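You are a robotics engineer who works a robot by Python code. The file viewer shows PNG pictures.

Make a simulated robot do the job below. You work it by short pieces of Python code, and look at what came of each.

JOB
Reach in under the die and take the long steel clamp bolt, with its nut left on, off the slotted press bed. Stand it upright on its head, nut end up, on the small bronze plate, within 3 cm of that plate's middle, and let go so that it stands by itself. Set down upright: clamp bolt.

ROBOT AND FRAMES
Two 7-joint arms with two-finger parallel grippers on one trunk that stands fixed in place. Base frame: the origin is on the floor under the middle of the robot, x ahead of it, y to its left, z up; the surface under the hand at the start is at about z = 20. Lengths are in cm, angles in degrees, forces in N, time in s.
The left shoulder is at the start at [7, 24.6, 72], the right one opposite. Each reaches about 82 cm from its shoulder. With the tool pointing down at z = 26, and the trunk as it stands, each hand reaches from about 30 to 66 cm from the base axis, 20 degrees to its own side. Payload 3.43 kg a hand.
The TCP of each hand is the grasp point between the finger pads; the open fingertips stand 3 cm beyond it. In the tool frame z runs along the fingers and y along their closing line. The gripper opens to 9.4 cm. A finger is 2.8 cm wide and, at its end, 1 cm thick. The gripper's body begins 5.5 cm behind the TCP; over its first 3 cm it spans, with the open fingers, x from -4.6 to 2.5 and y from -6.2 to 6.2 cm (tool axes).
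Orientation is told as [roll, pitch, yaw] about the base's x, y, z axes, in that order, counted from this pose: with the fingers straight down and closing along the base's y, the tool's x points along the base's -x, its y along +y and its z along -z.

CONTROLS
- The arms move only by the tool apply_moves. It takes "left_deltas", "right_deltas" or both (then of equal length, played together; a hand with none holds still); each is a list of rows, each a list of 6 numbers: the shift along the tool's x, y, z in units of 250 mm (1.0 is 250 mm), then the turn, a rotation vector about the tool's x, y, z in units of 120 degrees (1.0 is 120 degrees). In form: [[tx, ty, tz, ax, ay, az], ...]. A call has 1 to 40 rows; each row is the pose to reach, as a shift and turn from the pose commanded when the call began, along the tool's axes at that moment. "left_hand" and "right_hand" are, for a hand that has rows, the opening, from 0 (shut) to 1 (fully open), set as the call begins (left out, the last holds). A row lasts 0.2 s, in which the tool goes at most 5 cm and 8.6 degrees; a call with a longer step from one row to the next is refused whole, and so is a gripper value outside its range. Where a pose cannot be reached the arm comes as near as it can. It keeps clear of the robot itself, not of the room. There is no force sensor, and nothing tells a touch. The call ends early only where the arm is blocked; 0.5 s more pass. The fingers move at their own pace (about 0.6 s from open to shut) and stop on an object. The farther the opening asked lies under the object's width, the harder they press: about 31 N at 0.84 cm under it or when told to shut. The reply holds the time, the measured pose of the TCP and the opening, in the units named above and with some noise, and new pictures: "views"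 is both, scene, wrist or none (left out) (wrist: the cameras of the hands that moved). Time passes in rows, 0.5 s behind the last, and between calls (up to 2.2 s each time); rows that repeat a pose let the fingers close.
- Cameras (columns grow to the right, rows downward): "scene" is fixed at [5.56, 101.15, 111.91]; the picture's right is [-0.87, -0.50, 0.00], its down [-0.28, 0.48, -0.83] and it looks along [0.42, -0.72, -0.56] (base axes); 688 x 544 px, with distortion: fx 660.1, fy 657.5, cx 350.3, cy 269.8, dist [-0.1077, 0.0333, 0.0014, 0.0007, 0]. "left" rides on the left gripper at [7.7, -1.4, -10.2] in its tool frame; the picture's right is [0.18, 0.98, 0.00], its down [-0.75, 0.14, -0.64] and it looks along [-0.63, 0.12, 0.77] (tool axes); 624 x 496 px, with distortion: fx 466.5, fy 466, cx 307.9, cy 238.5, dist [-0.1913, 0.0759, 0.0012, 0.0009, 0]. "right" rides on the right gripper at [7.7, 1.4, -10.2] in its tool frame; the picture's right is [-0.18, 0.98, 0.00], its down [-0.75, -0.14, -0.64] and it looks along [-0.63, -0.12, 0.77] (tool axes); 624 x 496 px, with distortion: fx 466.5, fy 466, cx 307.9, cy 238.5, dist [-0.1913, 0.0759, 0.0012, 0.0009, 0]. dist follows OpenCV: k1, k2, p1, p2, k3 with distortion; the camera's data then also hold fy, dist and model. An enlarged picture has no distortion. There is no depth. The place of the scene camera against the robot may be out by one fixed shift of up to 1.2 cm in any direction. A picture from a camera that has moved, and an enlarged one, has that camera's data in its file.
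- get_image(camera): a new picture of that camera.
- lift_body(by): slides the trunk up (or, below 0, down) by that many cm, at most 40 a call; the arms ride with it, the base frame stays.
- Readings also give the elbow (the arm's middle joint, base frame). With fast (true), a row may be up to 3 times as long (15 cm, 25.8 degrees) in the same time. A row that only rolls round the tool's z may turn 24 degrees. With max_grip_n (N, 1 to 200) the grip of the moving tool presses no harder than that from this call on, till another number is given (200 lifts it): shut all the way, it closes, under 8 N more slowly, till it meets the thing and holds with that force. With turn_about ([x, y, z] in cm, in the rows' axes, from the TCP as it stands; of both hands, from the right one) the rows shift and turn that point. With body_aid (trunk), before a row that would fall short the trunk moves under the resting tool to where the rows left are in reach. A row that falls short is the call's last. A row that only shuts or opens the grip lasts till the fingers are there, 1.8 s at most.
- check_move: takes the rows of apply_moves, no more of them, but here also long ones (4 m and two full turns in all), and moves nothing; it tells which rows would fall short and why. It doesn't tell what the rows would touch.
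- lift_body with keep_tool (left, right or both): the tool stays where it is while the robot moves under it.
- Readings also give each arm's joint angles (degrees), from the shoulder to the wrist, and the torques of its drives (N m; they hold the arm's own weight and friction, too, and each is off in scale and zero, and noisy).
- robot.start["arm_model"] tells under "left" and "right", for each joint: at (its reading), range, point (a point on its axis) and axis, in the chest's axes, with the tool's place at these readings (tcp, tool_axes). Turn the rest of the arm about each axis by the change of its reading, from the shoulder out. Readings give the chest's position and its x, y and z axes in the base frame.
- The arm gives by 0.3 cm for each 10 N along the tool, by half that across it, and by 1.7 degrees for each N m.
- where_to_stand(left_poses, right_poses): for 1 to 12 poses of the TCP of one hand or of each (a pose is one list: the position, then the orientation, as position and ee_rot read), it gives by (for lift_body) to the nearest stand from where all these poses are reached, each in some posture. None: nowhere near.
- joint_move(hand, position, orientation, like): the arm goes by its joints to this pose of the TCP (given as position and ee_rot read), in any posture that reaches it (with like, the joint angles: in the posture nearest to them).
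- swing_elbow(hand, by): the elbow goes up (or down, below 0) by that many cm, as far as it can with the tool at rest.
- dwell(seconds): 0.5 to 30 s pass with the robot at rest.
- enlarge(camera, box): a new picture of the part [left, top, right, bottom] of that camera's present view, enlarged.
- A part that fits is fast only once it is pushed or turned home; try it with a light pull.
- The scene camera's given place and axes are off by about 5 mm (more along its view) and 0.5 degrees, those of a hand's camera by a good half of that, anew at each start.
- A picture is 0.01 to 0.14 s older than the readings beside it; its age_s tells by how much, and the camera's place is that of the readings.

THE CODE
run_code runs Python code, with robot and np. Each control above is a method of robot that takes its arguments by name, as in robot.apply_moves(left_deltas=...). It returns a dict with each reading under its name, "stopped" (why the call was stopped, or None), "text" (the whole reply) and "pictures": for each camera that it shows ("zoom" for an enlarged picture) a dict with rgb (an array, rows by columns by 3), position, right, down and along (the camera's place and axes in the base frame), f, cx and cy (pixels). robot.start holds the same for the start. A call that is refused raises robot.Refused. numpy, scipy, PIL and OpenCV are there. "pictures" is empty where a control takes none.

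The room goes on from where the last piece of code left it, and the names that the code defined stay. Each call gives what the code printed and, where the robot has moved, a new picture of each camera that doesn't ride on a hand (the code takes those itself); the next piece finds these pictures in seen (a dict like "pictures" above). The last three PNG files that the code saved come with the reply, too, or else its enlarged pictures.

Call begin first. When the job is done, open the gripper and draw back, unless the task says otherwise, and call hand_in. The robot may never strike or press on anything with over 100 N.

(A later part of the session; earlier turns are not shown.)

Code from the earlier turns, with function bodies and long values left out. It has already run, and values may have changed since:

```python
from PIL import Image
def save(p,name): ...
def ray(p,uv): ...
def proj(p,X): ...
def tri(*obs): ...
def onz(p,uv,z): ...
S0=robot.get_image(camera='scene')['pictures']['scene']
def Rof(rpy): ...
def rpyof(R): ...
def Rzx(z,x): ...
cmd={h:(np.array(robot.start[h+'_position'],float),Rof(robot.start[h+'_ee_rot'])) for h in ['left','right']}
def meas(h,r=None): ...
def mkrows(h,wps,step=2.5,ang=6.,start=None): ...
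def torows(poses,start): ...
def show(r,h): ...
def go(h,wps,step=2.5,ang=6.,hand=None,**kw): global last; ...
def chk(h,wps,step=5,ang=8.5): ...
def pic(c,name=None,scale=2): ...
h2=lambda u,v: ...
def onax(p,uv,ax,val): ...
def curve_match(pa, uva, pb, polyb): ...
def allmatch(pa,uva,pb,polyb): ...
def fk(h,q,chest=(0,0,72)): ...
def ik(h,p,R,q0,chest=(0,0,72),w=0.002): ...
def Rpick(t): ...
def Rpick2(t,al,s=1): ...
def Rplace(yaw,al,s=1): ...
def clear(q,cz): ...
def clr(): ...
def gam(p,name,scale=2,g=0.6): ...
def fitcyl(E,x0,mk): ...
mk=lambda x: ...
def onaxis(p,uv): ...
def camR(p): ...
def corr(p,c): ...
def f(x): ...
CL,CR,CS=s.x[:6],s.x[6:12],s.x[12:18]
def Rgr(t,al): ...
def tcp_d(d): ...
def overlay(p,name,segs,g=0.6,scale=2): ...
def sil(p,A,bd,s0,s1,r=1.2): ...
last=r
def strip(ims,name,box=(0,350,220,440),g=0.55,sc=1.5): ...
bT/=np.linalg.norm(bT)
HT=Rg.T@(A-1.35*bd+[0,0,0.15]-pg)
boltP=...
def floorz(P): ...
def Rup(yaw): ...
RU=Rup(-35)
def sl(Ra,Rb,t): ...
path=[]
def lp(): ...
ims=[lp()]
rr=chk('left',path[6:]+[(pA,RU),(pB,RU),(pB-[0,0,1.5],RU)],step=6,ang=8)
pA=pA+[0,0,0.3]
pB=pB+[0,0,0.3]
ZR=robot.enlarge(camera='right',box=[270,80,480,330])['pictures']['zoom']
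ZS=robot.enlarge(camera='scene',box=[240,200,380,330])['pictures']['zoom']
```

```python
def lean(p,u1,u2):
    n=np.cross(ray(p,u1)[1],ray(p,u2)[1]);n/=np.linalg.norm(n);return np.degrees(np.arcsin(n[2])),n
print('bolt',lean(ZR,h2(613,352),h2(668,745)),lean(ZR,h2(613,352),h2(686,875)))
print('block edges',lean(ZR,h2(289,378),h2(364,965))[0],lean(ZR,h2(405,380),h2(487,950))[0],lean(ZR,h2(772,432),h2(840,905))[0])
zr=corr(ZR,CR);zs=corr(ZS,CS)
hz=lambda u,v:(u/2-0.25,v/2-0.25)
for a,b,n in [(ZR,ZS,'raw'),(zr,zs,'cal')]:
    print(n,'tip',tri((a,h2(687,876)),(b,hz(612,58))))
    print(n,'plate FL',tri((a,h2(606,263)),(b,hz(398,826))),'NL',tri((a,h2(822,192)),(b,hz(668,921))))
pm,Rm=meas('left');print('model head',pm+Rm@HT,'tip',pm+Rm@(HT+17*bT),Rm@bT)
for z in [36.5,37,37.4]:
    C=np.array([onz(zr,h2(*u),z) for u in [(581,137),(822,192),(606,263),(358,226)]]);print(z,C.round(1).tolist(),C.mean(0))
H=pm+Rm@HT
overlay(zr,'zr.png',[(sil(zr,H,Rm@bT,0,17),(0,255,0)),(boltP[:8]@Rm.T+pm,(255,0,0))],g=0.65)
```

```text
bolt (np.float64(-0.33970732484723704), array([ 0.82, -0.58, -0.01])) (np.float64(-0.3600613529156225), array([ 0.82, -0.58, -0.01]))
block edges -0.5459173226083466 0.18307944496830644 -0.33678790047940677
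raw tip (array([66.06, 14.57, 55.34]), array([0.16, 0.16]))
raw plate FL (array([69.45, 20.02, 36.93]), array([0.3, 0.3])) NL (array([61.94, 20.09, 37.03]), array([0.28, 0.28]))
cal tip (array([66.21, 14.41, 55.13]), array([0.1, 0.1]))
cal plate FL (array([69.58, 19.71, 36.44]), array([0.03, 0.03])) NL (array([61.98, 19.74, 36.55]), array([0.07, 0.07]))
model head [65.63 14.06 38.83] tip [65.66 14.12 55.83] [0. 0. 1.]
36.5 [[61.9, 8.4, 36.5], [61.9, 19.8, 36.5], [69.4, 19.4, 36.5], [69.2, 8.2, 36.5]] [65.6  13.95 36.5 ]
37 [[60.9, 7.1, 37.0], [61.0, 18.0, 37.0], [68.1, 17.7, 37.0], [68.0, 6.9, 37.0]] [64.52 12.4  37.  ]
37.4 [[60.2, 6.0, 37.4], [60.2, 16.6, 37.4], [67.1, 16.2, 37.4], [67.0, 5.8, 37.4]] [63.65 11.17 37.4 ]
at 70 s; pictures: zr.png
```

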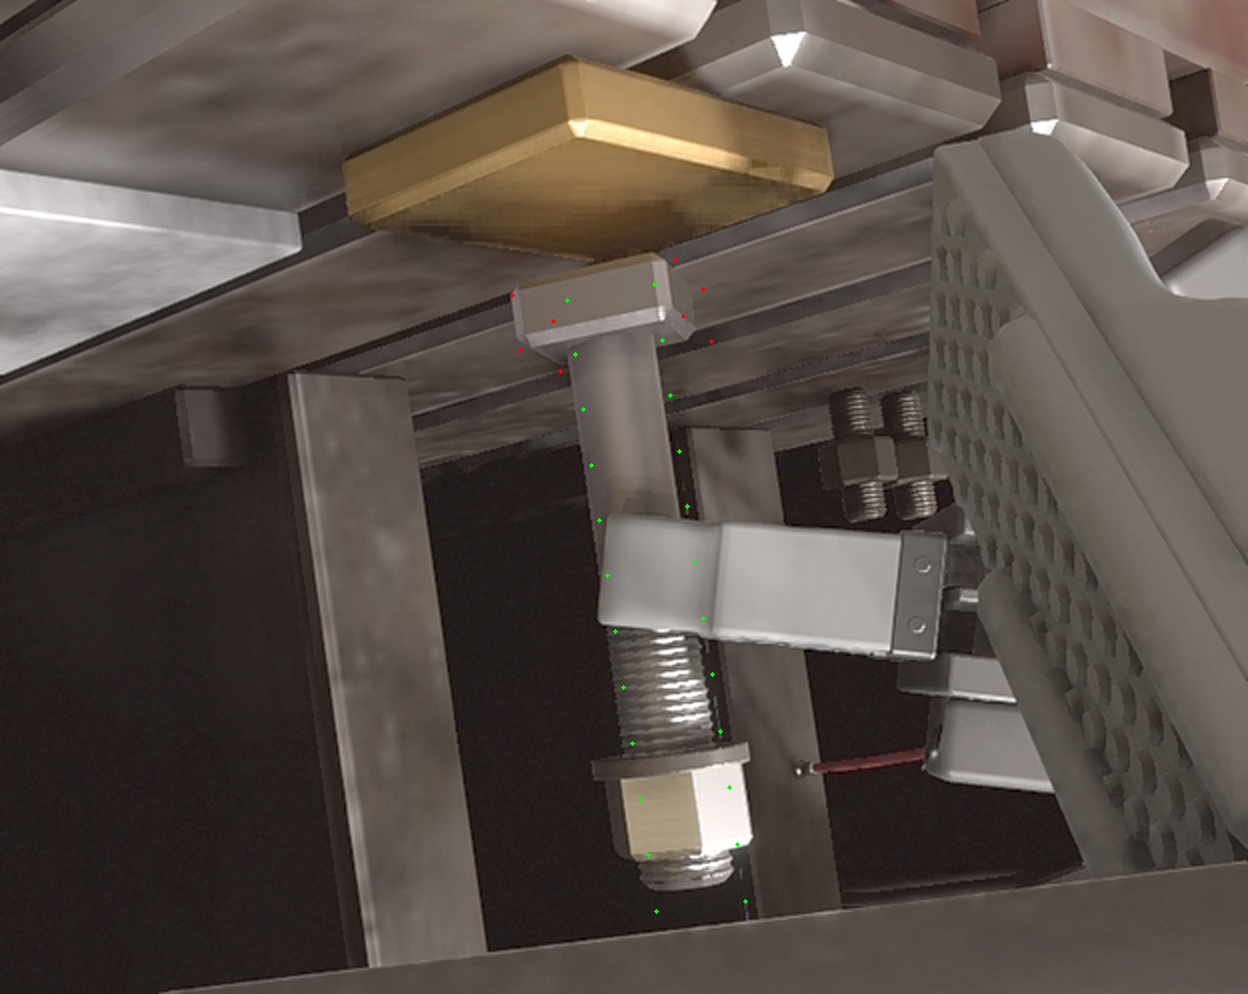

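```python
p=cmd['left'][0]+[-0.2,0,-1.5]
go('left',[(p,RU)],step=0.25)
zs_=[robot.enlarge(camera='right',box=[320,85,440,180])['pictures']['zoom']]
t0=np.array(last['left_joint torques'])
for i in range(6):
    p=p-[0,0,0.2]
    go('left',[(p,RU)],step=0.1)
    zs_.append(robot.enlarge(camera='right',box=[320,85,440,180])['pictures']['zoom'])
    dt=np.array(last['left_joint torques'])-t0;print('   dtau',dt)
    if dt[0]<-3.5: break
a=[(255*(z['rgb']/255.)**0.65).astype('uint8') for z in zs_]
while len(a)%3: a.append(a[0]*0)
Image.fromarray(np.concatenate([np.concatenate(a[i:i+3],1) for i in range(0,len(a),3)],0)).save('desc.png')
```

```text
left pos [63.98, 15.08, 46.16] rot [-0.6, -76.2, -34.4] open 2.36 stopped None
  q [125.0, 51.5, 45.9, 107.3, -19.3, 12.8, -57.8] tau [18.83, -1.43, 16.99, -3.57, -0.59, 1.45, 0.17] elbow [24.2, 46.21, 61.35] chest [0.01, -0.1, 51.91]
  err [ 0.01 -0.11  0.07] 0.19
left pos [63.97, 15.21, 45.92] rot [-0.7, -76.1, -34.3] open 2.36 stopped None
  q [124.5, 51.7, 46.1, 107.4, -19.6, 13.0, -57.8] tau [18.62, -1.57, 16.91, -3.36, -0.54, 1.35, 0.16] elbow [24.41, 45.81, 61.23] chest [0.01, -0.1, 51.91]
  err [0.   0.02 0.03] 0.17
   dtau [-0.21 -0.14 -0.08  0.21  0.05 -0.1  -0.01]
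left pos [64.03, 15.24, 45.58] rot [-0.8, -76.1, -34.2] open 2.36 stopped None
  q [123.9, 51.7, 46.4, 107.3, -20.0, 13.2, -57.8] tau [19.0, -1.44, 16.83, -3.63, -0.58, 1.35, 0.2] elbow [24.3, 46.03, 61.35] chest [0.01, -0.1, 51.91]
  err [ 0.06  0.05 -0.11] 0.2
   dtau [ 0.17 -0.01 -0.16 -0.06  0.01 -0.1   0.03]
left pos [64.01, 15.22, 45.56] rot [-0.4, -76.1, -34.6] open 2.36 stopped None
  q [123.7, 51.8, 46.6, 107.4, -20.3, 13.5, -57.9] tau [17.15, -2.2, 15.38, -2.91, -0.52, 1.08, 0.25] elbow [24.57, 46.11, 61.08] chest [-0.01, -0.1, 51.91]
  err [0.04 0.03 0.07] 0.1
   dtau [-1.68 -0.77 -1.61  0.66  0.07 -0.37  0.08]
left pos [64.01, 15.22, 45.56] rot [-0.4, -76.1, -34.6] open 2.36 stopped None
  q [123.5, 51.8, 46.7, 107.3, -20.4, 13.4, -57.9] tau [13.66, -2.58, 10.84, -2.84, -0.1, 0.41, 0.23] elbow [24.76, 46.07, 60.9] chest [-0.04, -0.11, 51.92]
  err [0.04 0.03 0.27] 0.1
   dtau [-5.17 -1.15 -6.15  0.73  0.49 -1.04  0.06]
at 75 s; pictures: scene, desc.png
```

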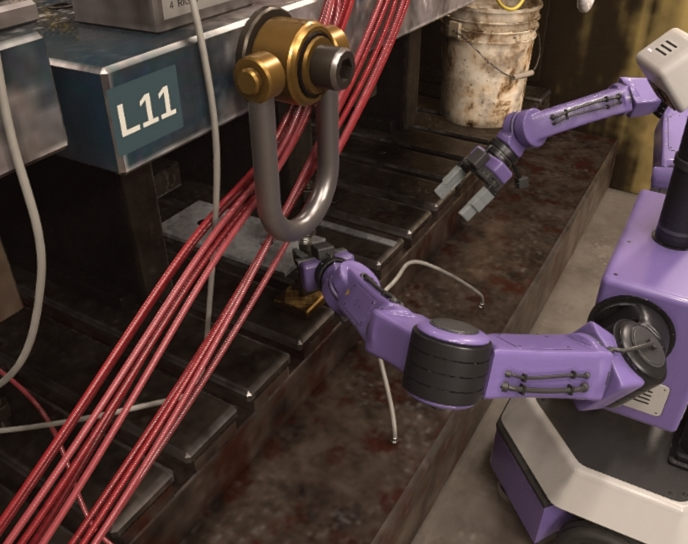

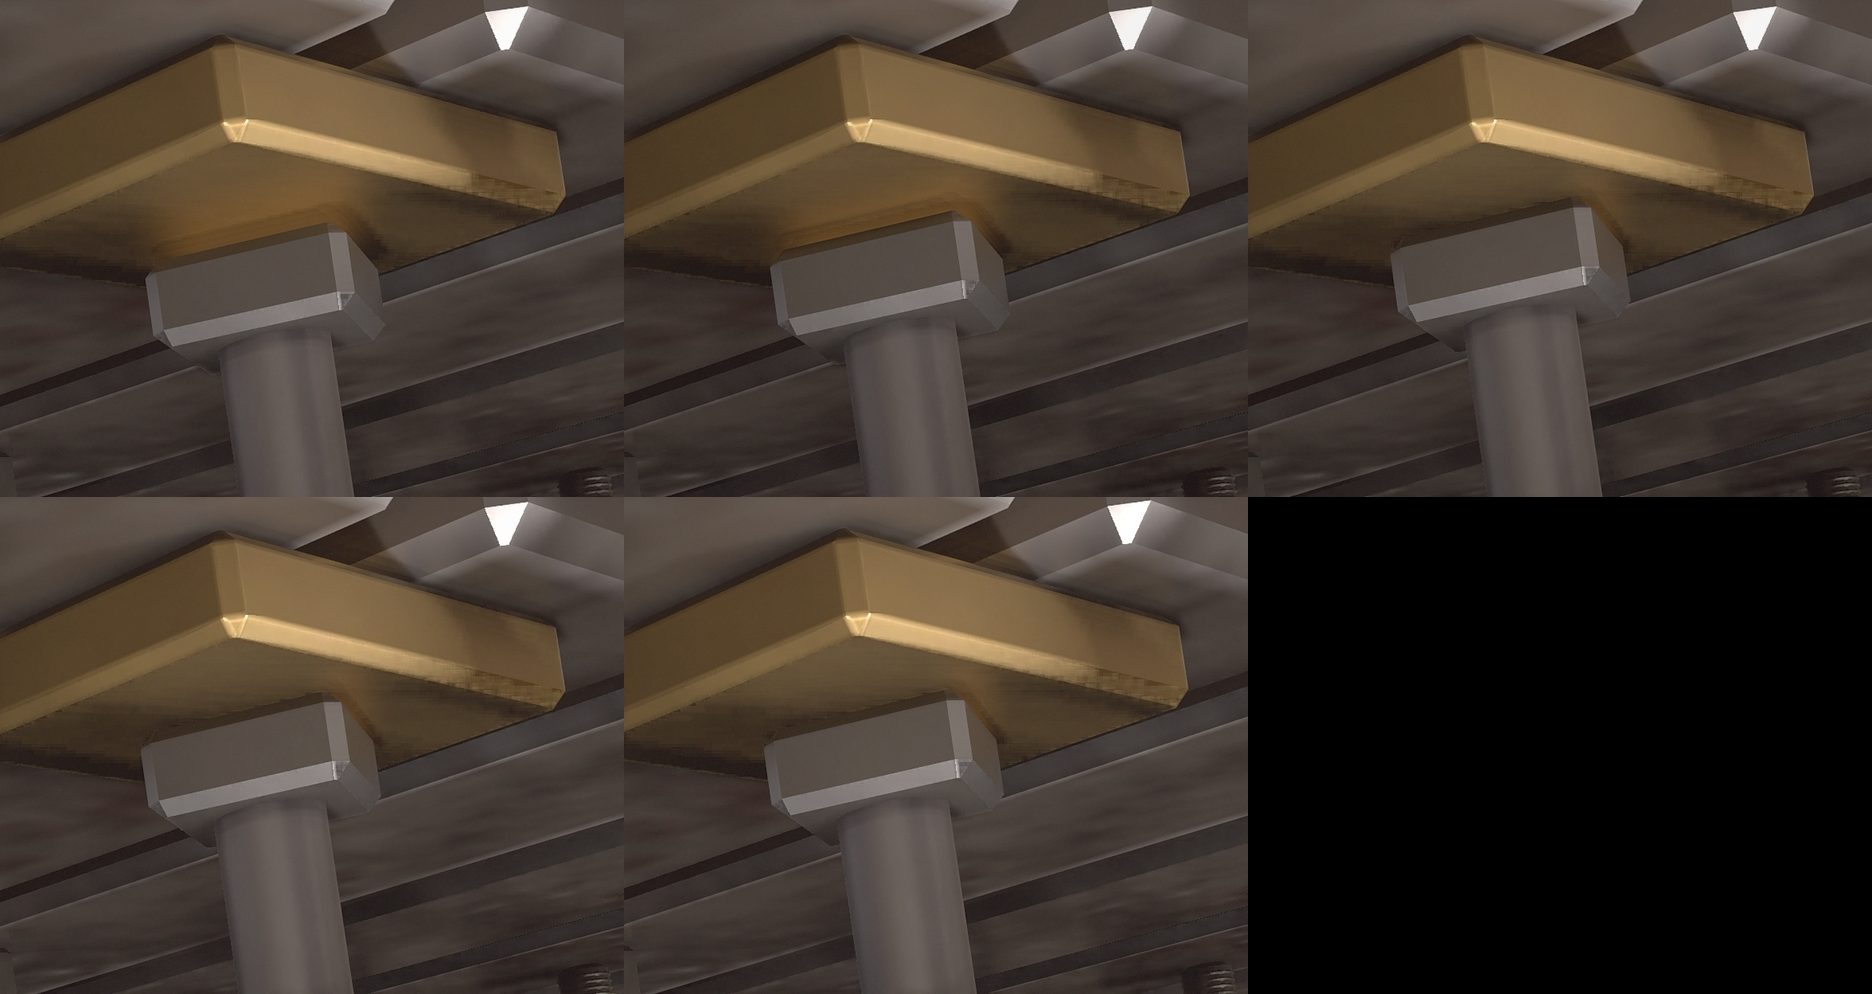

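```python
r=robot.apply_moves(left_deltas=[[0]*6]*3,left_hand=0.34);last=r;show(r,'left')
r=robot.apply_moves(left_deltas=[[0]*6]*3,left_hand=0.8);last=r;show(r,'left')
gam(lp(),'l.png',1)
ZR2=robot.enlarge(camera='right',box=[270,80,480,330])['pictures']['zoom'];gam(ZR2,'zr.png',1,0.65)
```

```text
left pos [63.93, 15.2, 45.28] rot [-0.4, -76.2, -34.5] open 3.16 stopped None
  q [122.9, 51.9, 47.0, 107.3, -20.8, 13.6, -57.9] tau [14.0, -2.16, 11.69, -2.61, -0.28, 0.47, 0.18] elbow [24.46, 46.03, 60.76] chest [-0.03, -0.11, 51.91]
left pos [63.94, 15.2, 45.23] rot [-0.4, -76.2, -34.5] open 7.52 stopped None
  q [122.8, 51.9, 47.1, 107.2, -20.9, 13.6, -57.9] tau [14.75, -2.52, 11.43, -2.65, -0.16, 0.47, 0.18] elbow [24.46, 46.03, 60.76] chest [-0.03, -0.11, 51.91]
at 77 s; pictures: scene, l.png, zr.png
```

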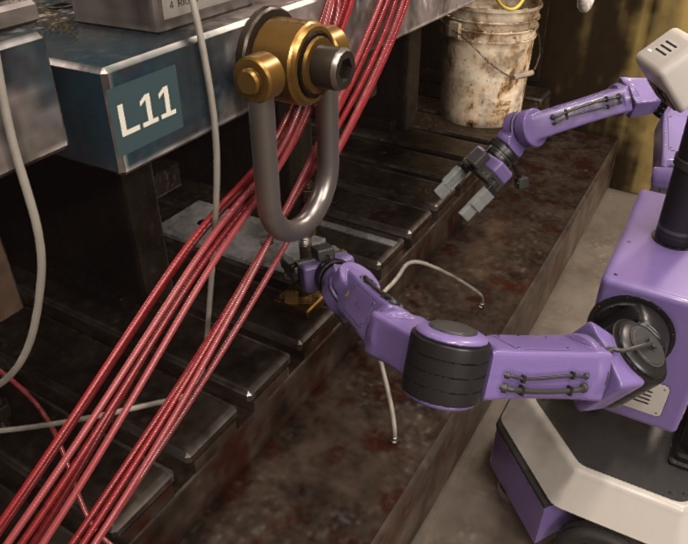

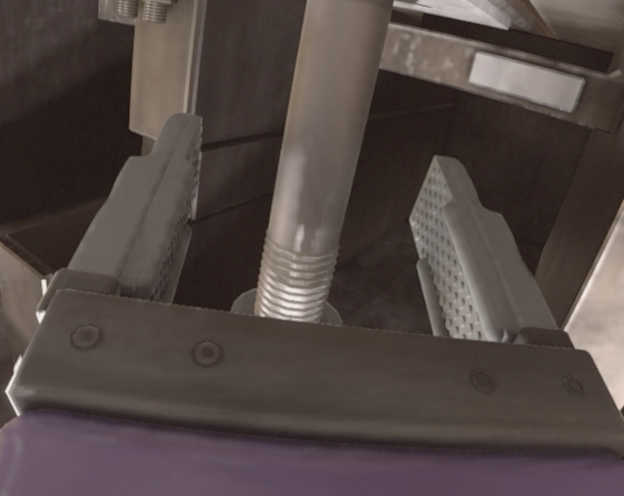

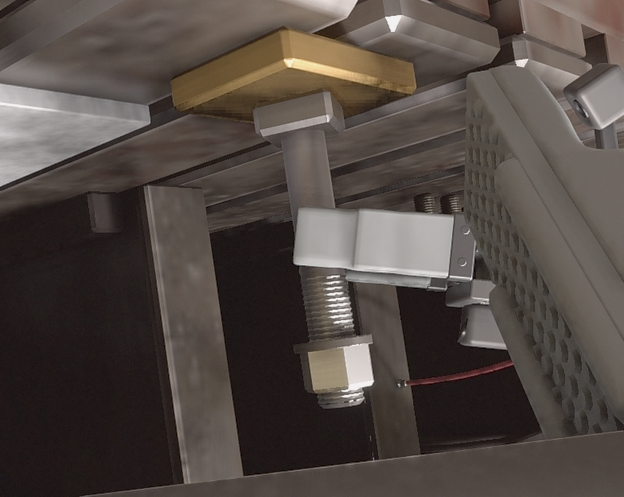

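```python
p=cmd['left'][0]
W=[(p-RU[:,2]*6,RU),(p-RU[:,2]*14+[0,2,0],RU)]
rr=chk('left',W)
if 'short' not in rr['text']:
    go('left',W[:1],step=0.8);go('left',W[1:],step=1.5,hand=1.0);clr()
    robot.dwell(seconds=3)
    ZR3=robot.enlarge(camera='right',box=[270,80,480,330])['pictures']['zoom'];gam(ZR3,'zr.png',2,0.65)
    ZS3=robot.enlarge(camera='scene',box=[240,200,380,330])['pictures']['zoom'];gam(ZS3,'zs.png',2,0.75)
    L12=lp();gam(L12,'l.png',2)
```

```text
every row is in reach
left pos [59.27, 18.5, 46.71] rot [-0.4, -76.4, -34.6] open 7.52 stopped None
  q [136.9, 61.2, 35.7, 118.0, -18.3, 12.0, -61.2] tau [12.4, -4.91, 10.96, -2.38, -0.02, 0.28, 0.16] elbow [19.13, 49.34, 61.53] chest [-0.04, -0.11, 51.91]
  err [ 0.07 -0.03 -0.02] 0.34
left pos [53.03, 24.85, 48.67] rot [-0.8, -76.1, -34.3] open 9.42 stopped None
  q [162.6, 0.6, -20.3, 128.4, -86.5, 74.1, 14.7] tau [10.4, -0.92, -2.17, -4.99, 0.62, 1.03, 0.22] elbow [18.12, 26.09, 79.04] chest [0.03, 0.08, 51.96]
  err [ 0.19 -0.13  0.01] 0.21
hose clearance (axis) 21.8
at 87 s; pictures: scene, zr.png, zs.png, l.png
```

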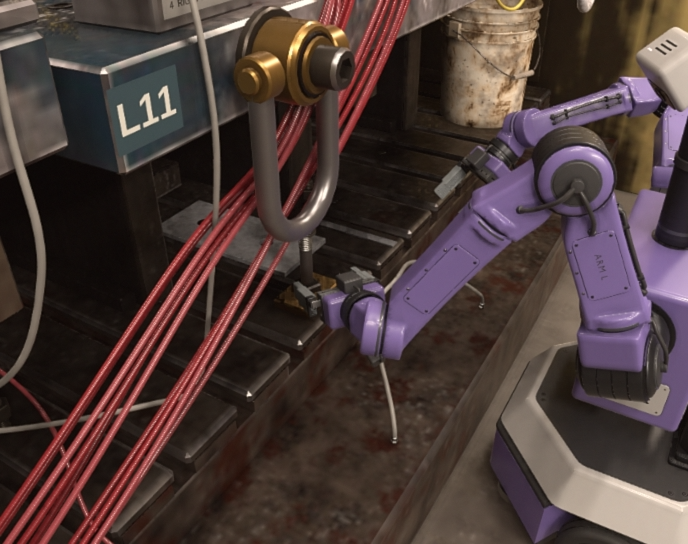

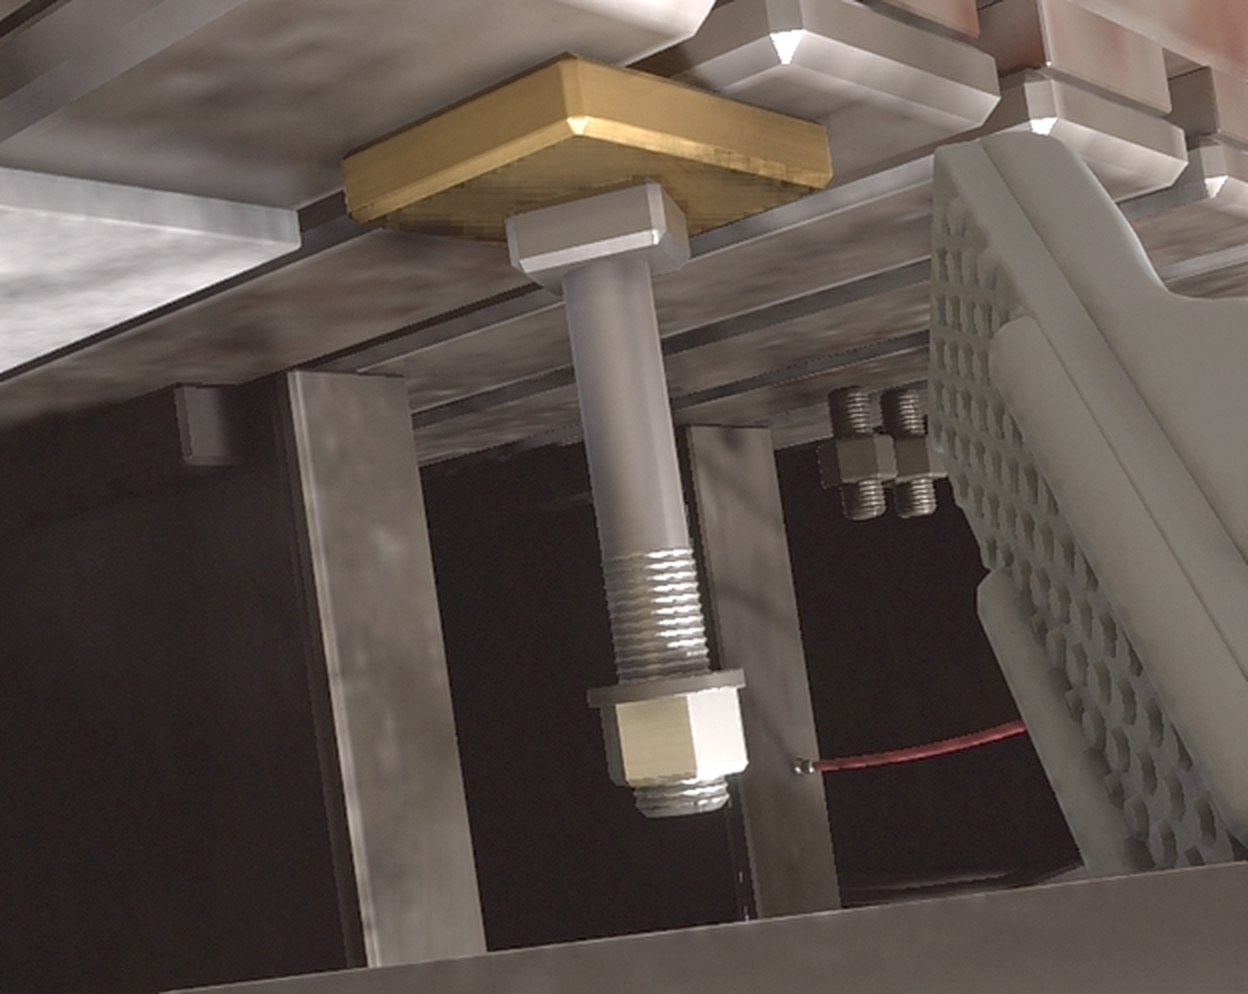

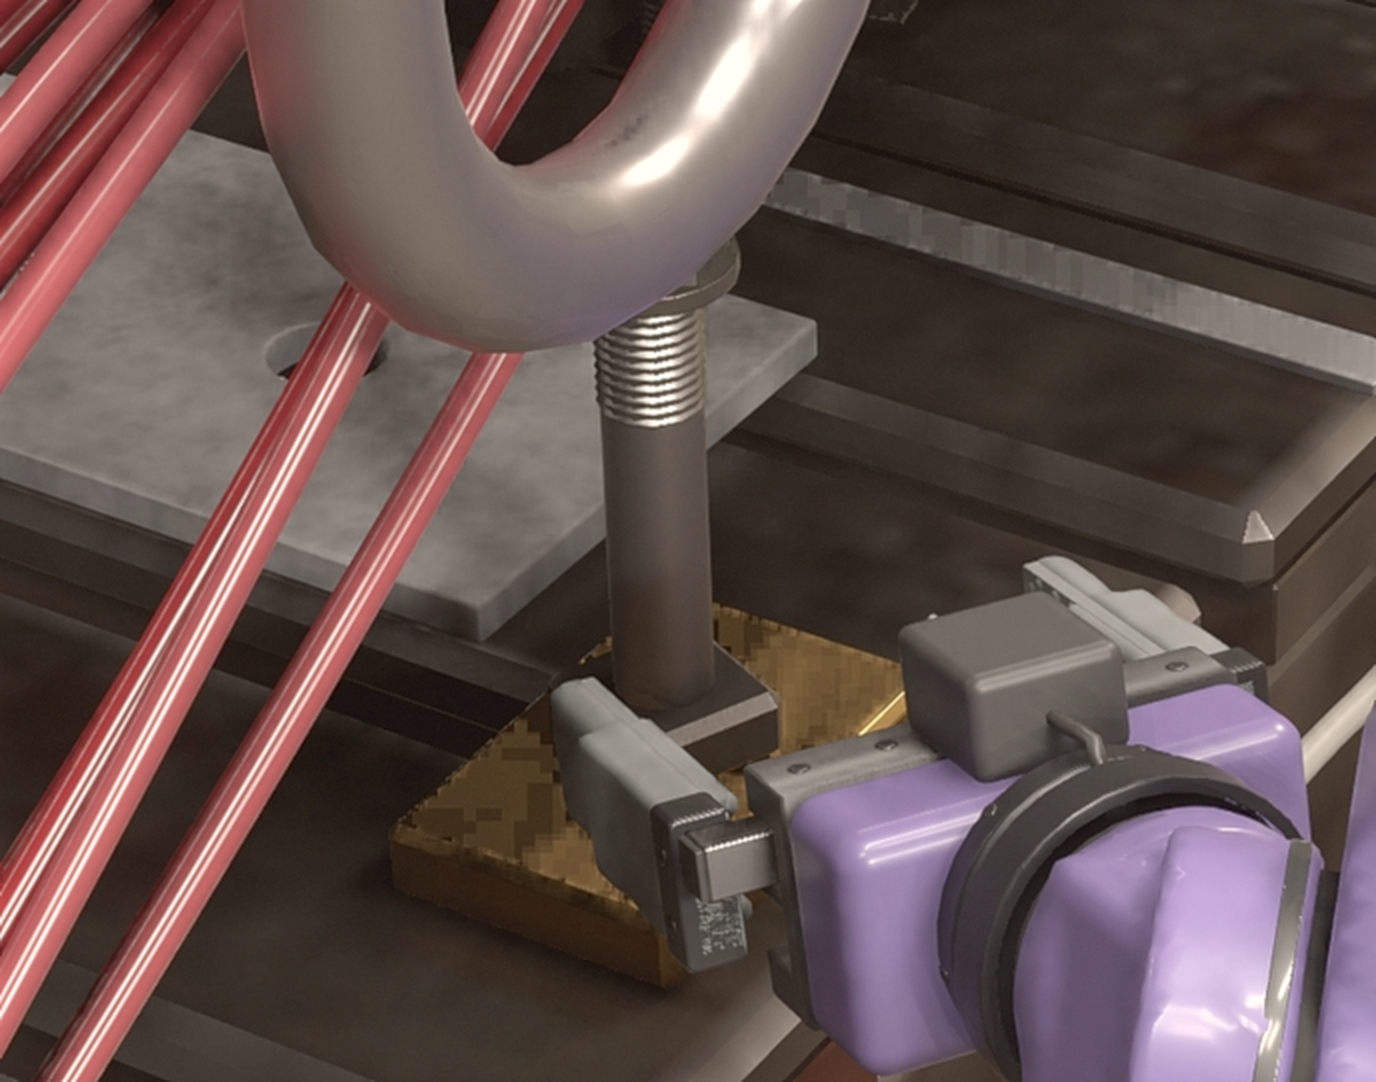

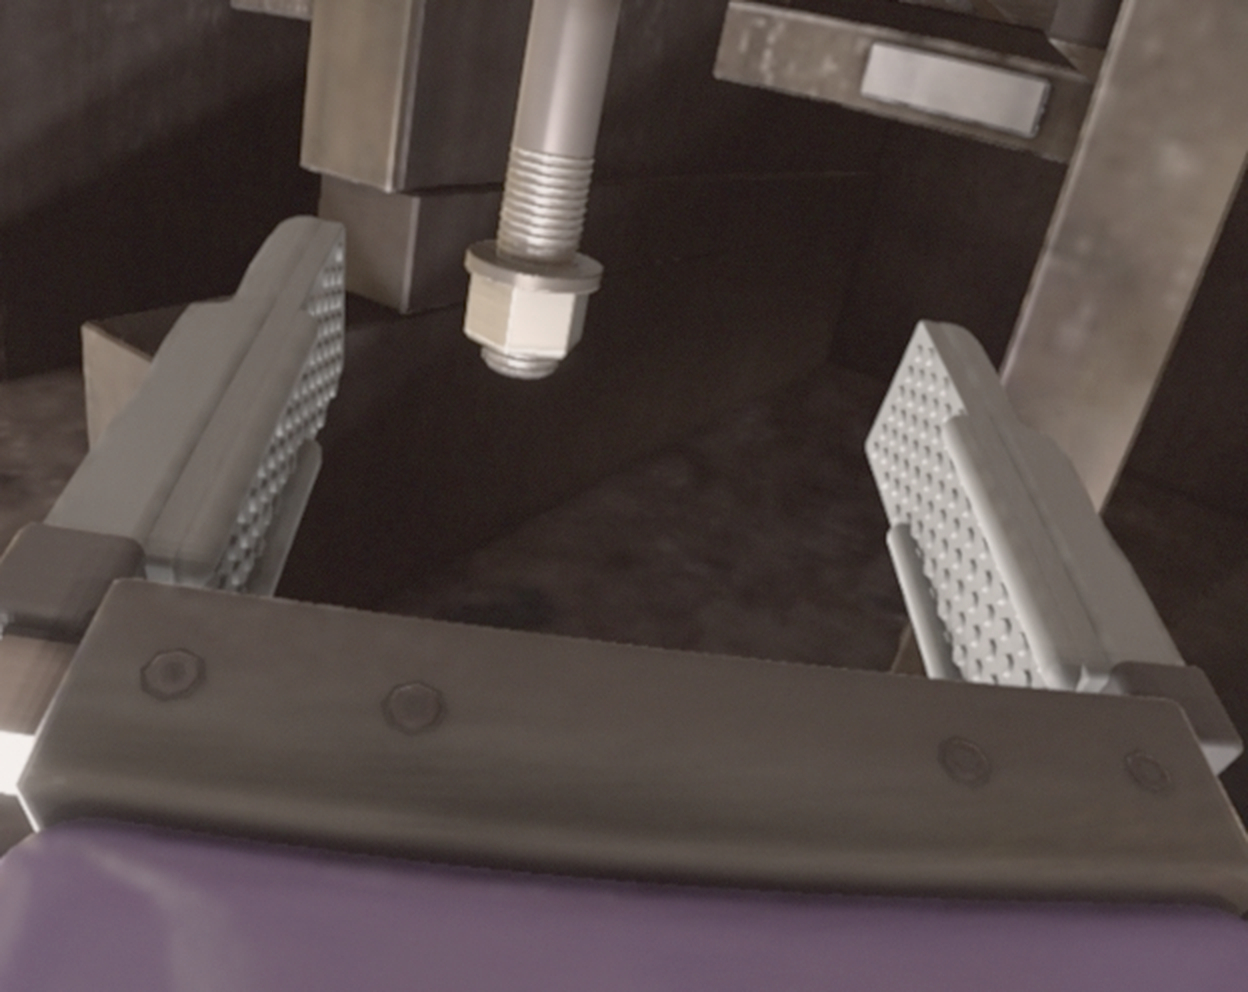

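```python
zr=corr(ZR3,CR);zs=corr(ZS3,CS)
def plane(p,u1,u2):
    n=np.cross(ray(p,u1)[1],ray(p,u2)[1]);n/=np.linalg.norm(n);return n,n@p['position']
n1,d1=plane(zr,h2(606,280),h2(663,670));n2,d2=plane(zs,hz(663,660),hz(654,440))
base=np.linalg.solve(np.array([n1,n2,[0,0,1]]),[d1,d2,36.5]);ax=np.cross(n1,n2);ax/=np.linalg.norm(ax)
C=np.array([onz(zr,h2(*u),36.5) for u in [(580,135),(822,189),(606,261),(357,223)]]).mean(0)
print('base',base,'plate mid',C,'offset',np.linalg.norm((base-C)[:2]).round(2),'lean',np.degrees(np.arccos(abs(ax[2]))).round(1))
Se=robot.get_image(camera='scene')['pictures']['scene']
Image.fromarray(np.concatenate([S0['rgb'],Se['rgb']],1)).save('final.png')
```

```text
base [65.73 14.14 36.5 ] plate mid [65.6  13.99 36.5 ] offset 0.2 lean 0.1
at 87 s; pictures: final.png
```

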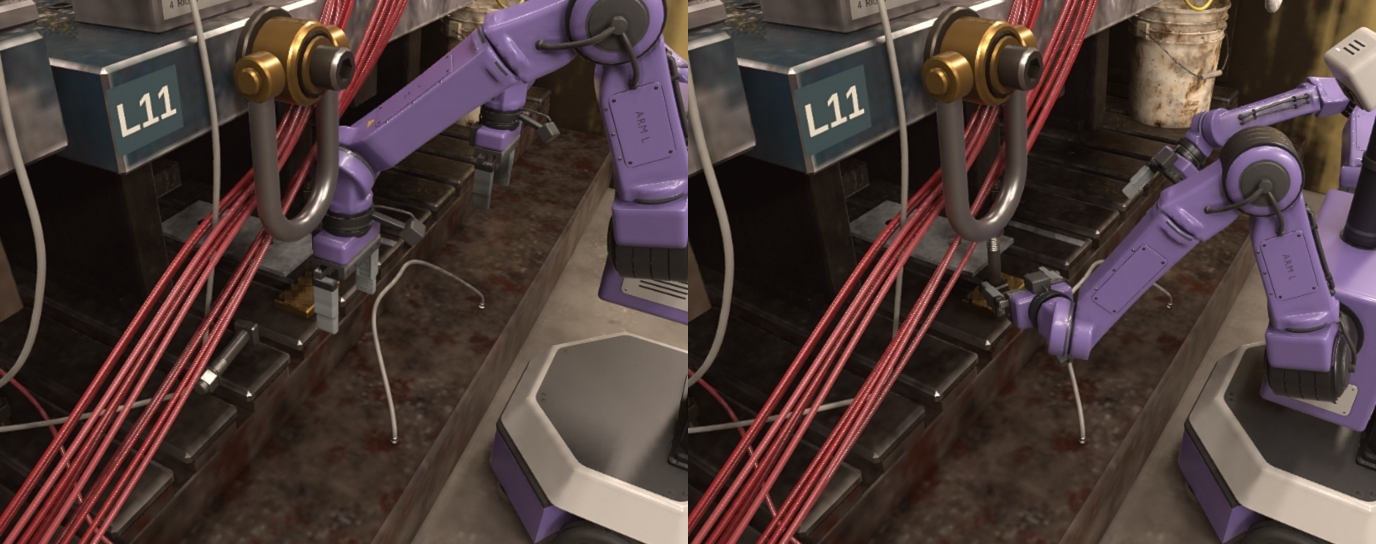

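Request:
hand_in()

```text
Handed in.
```

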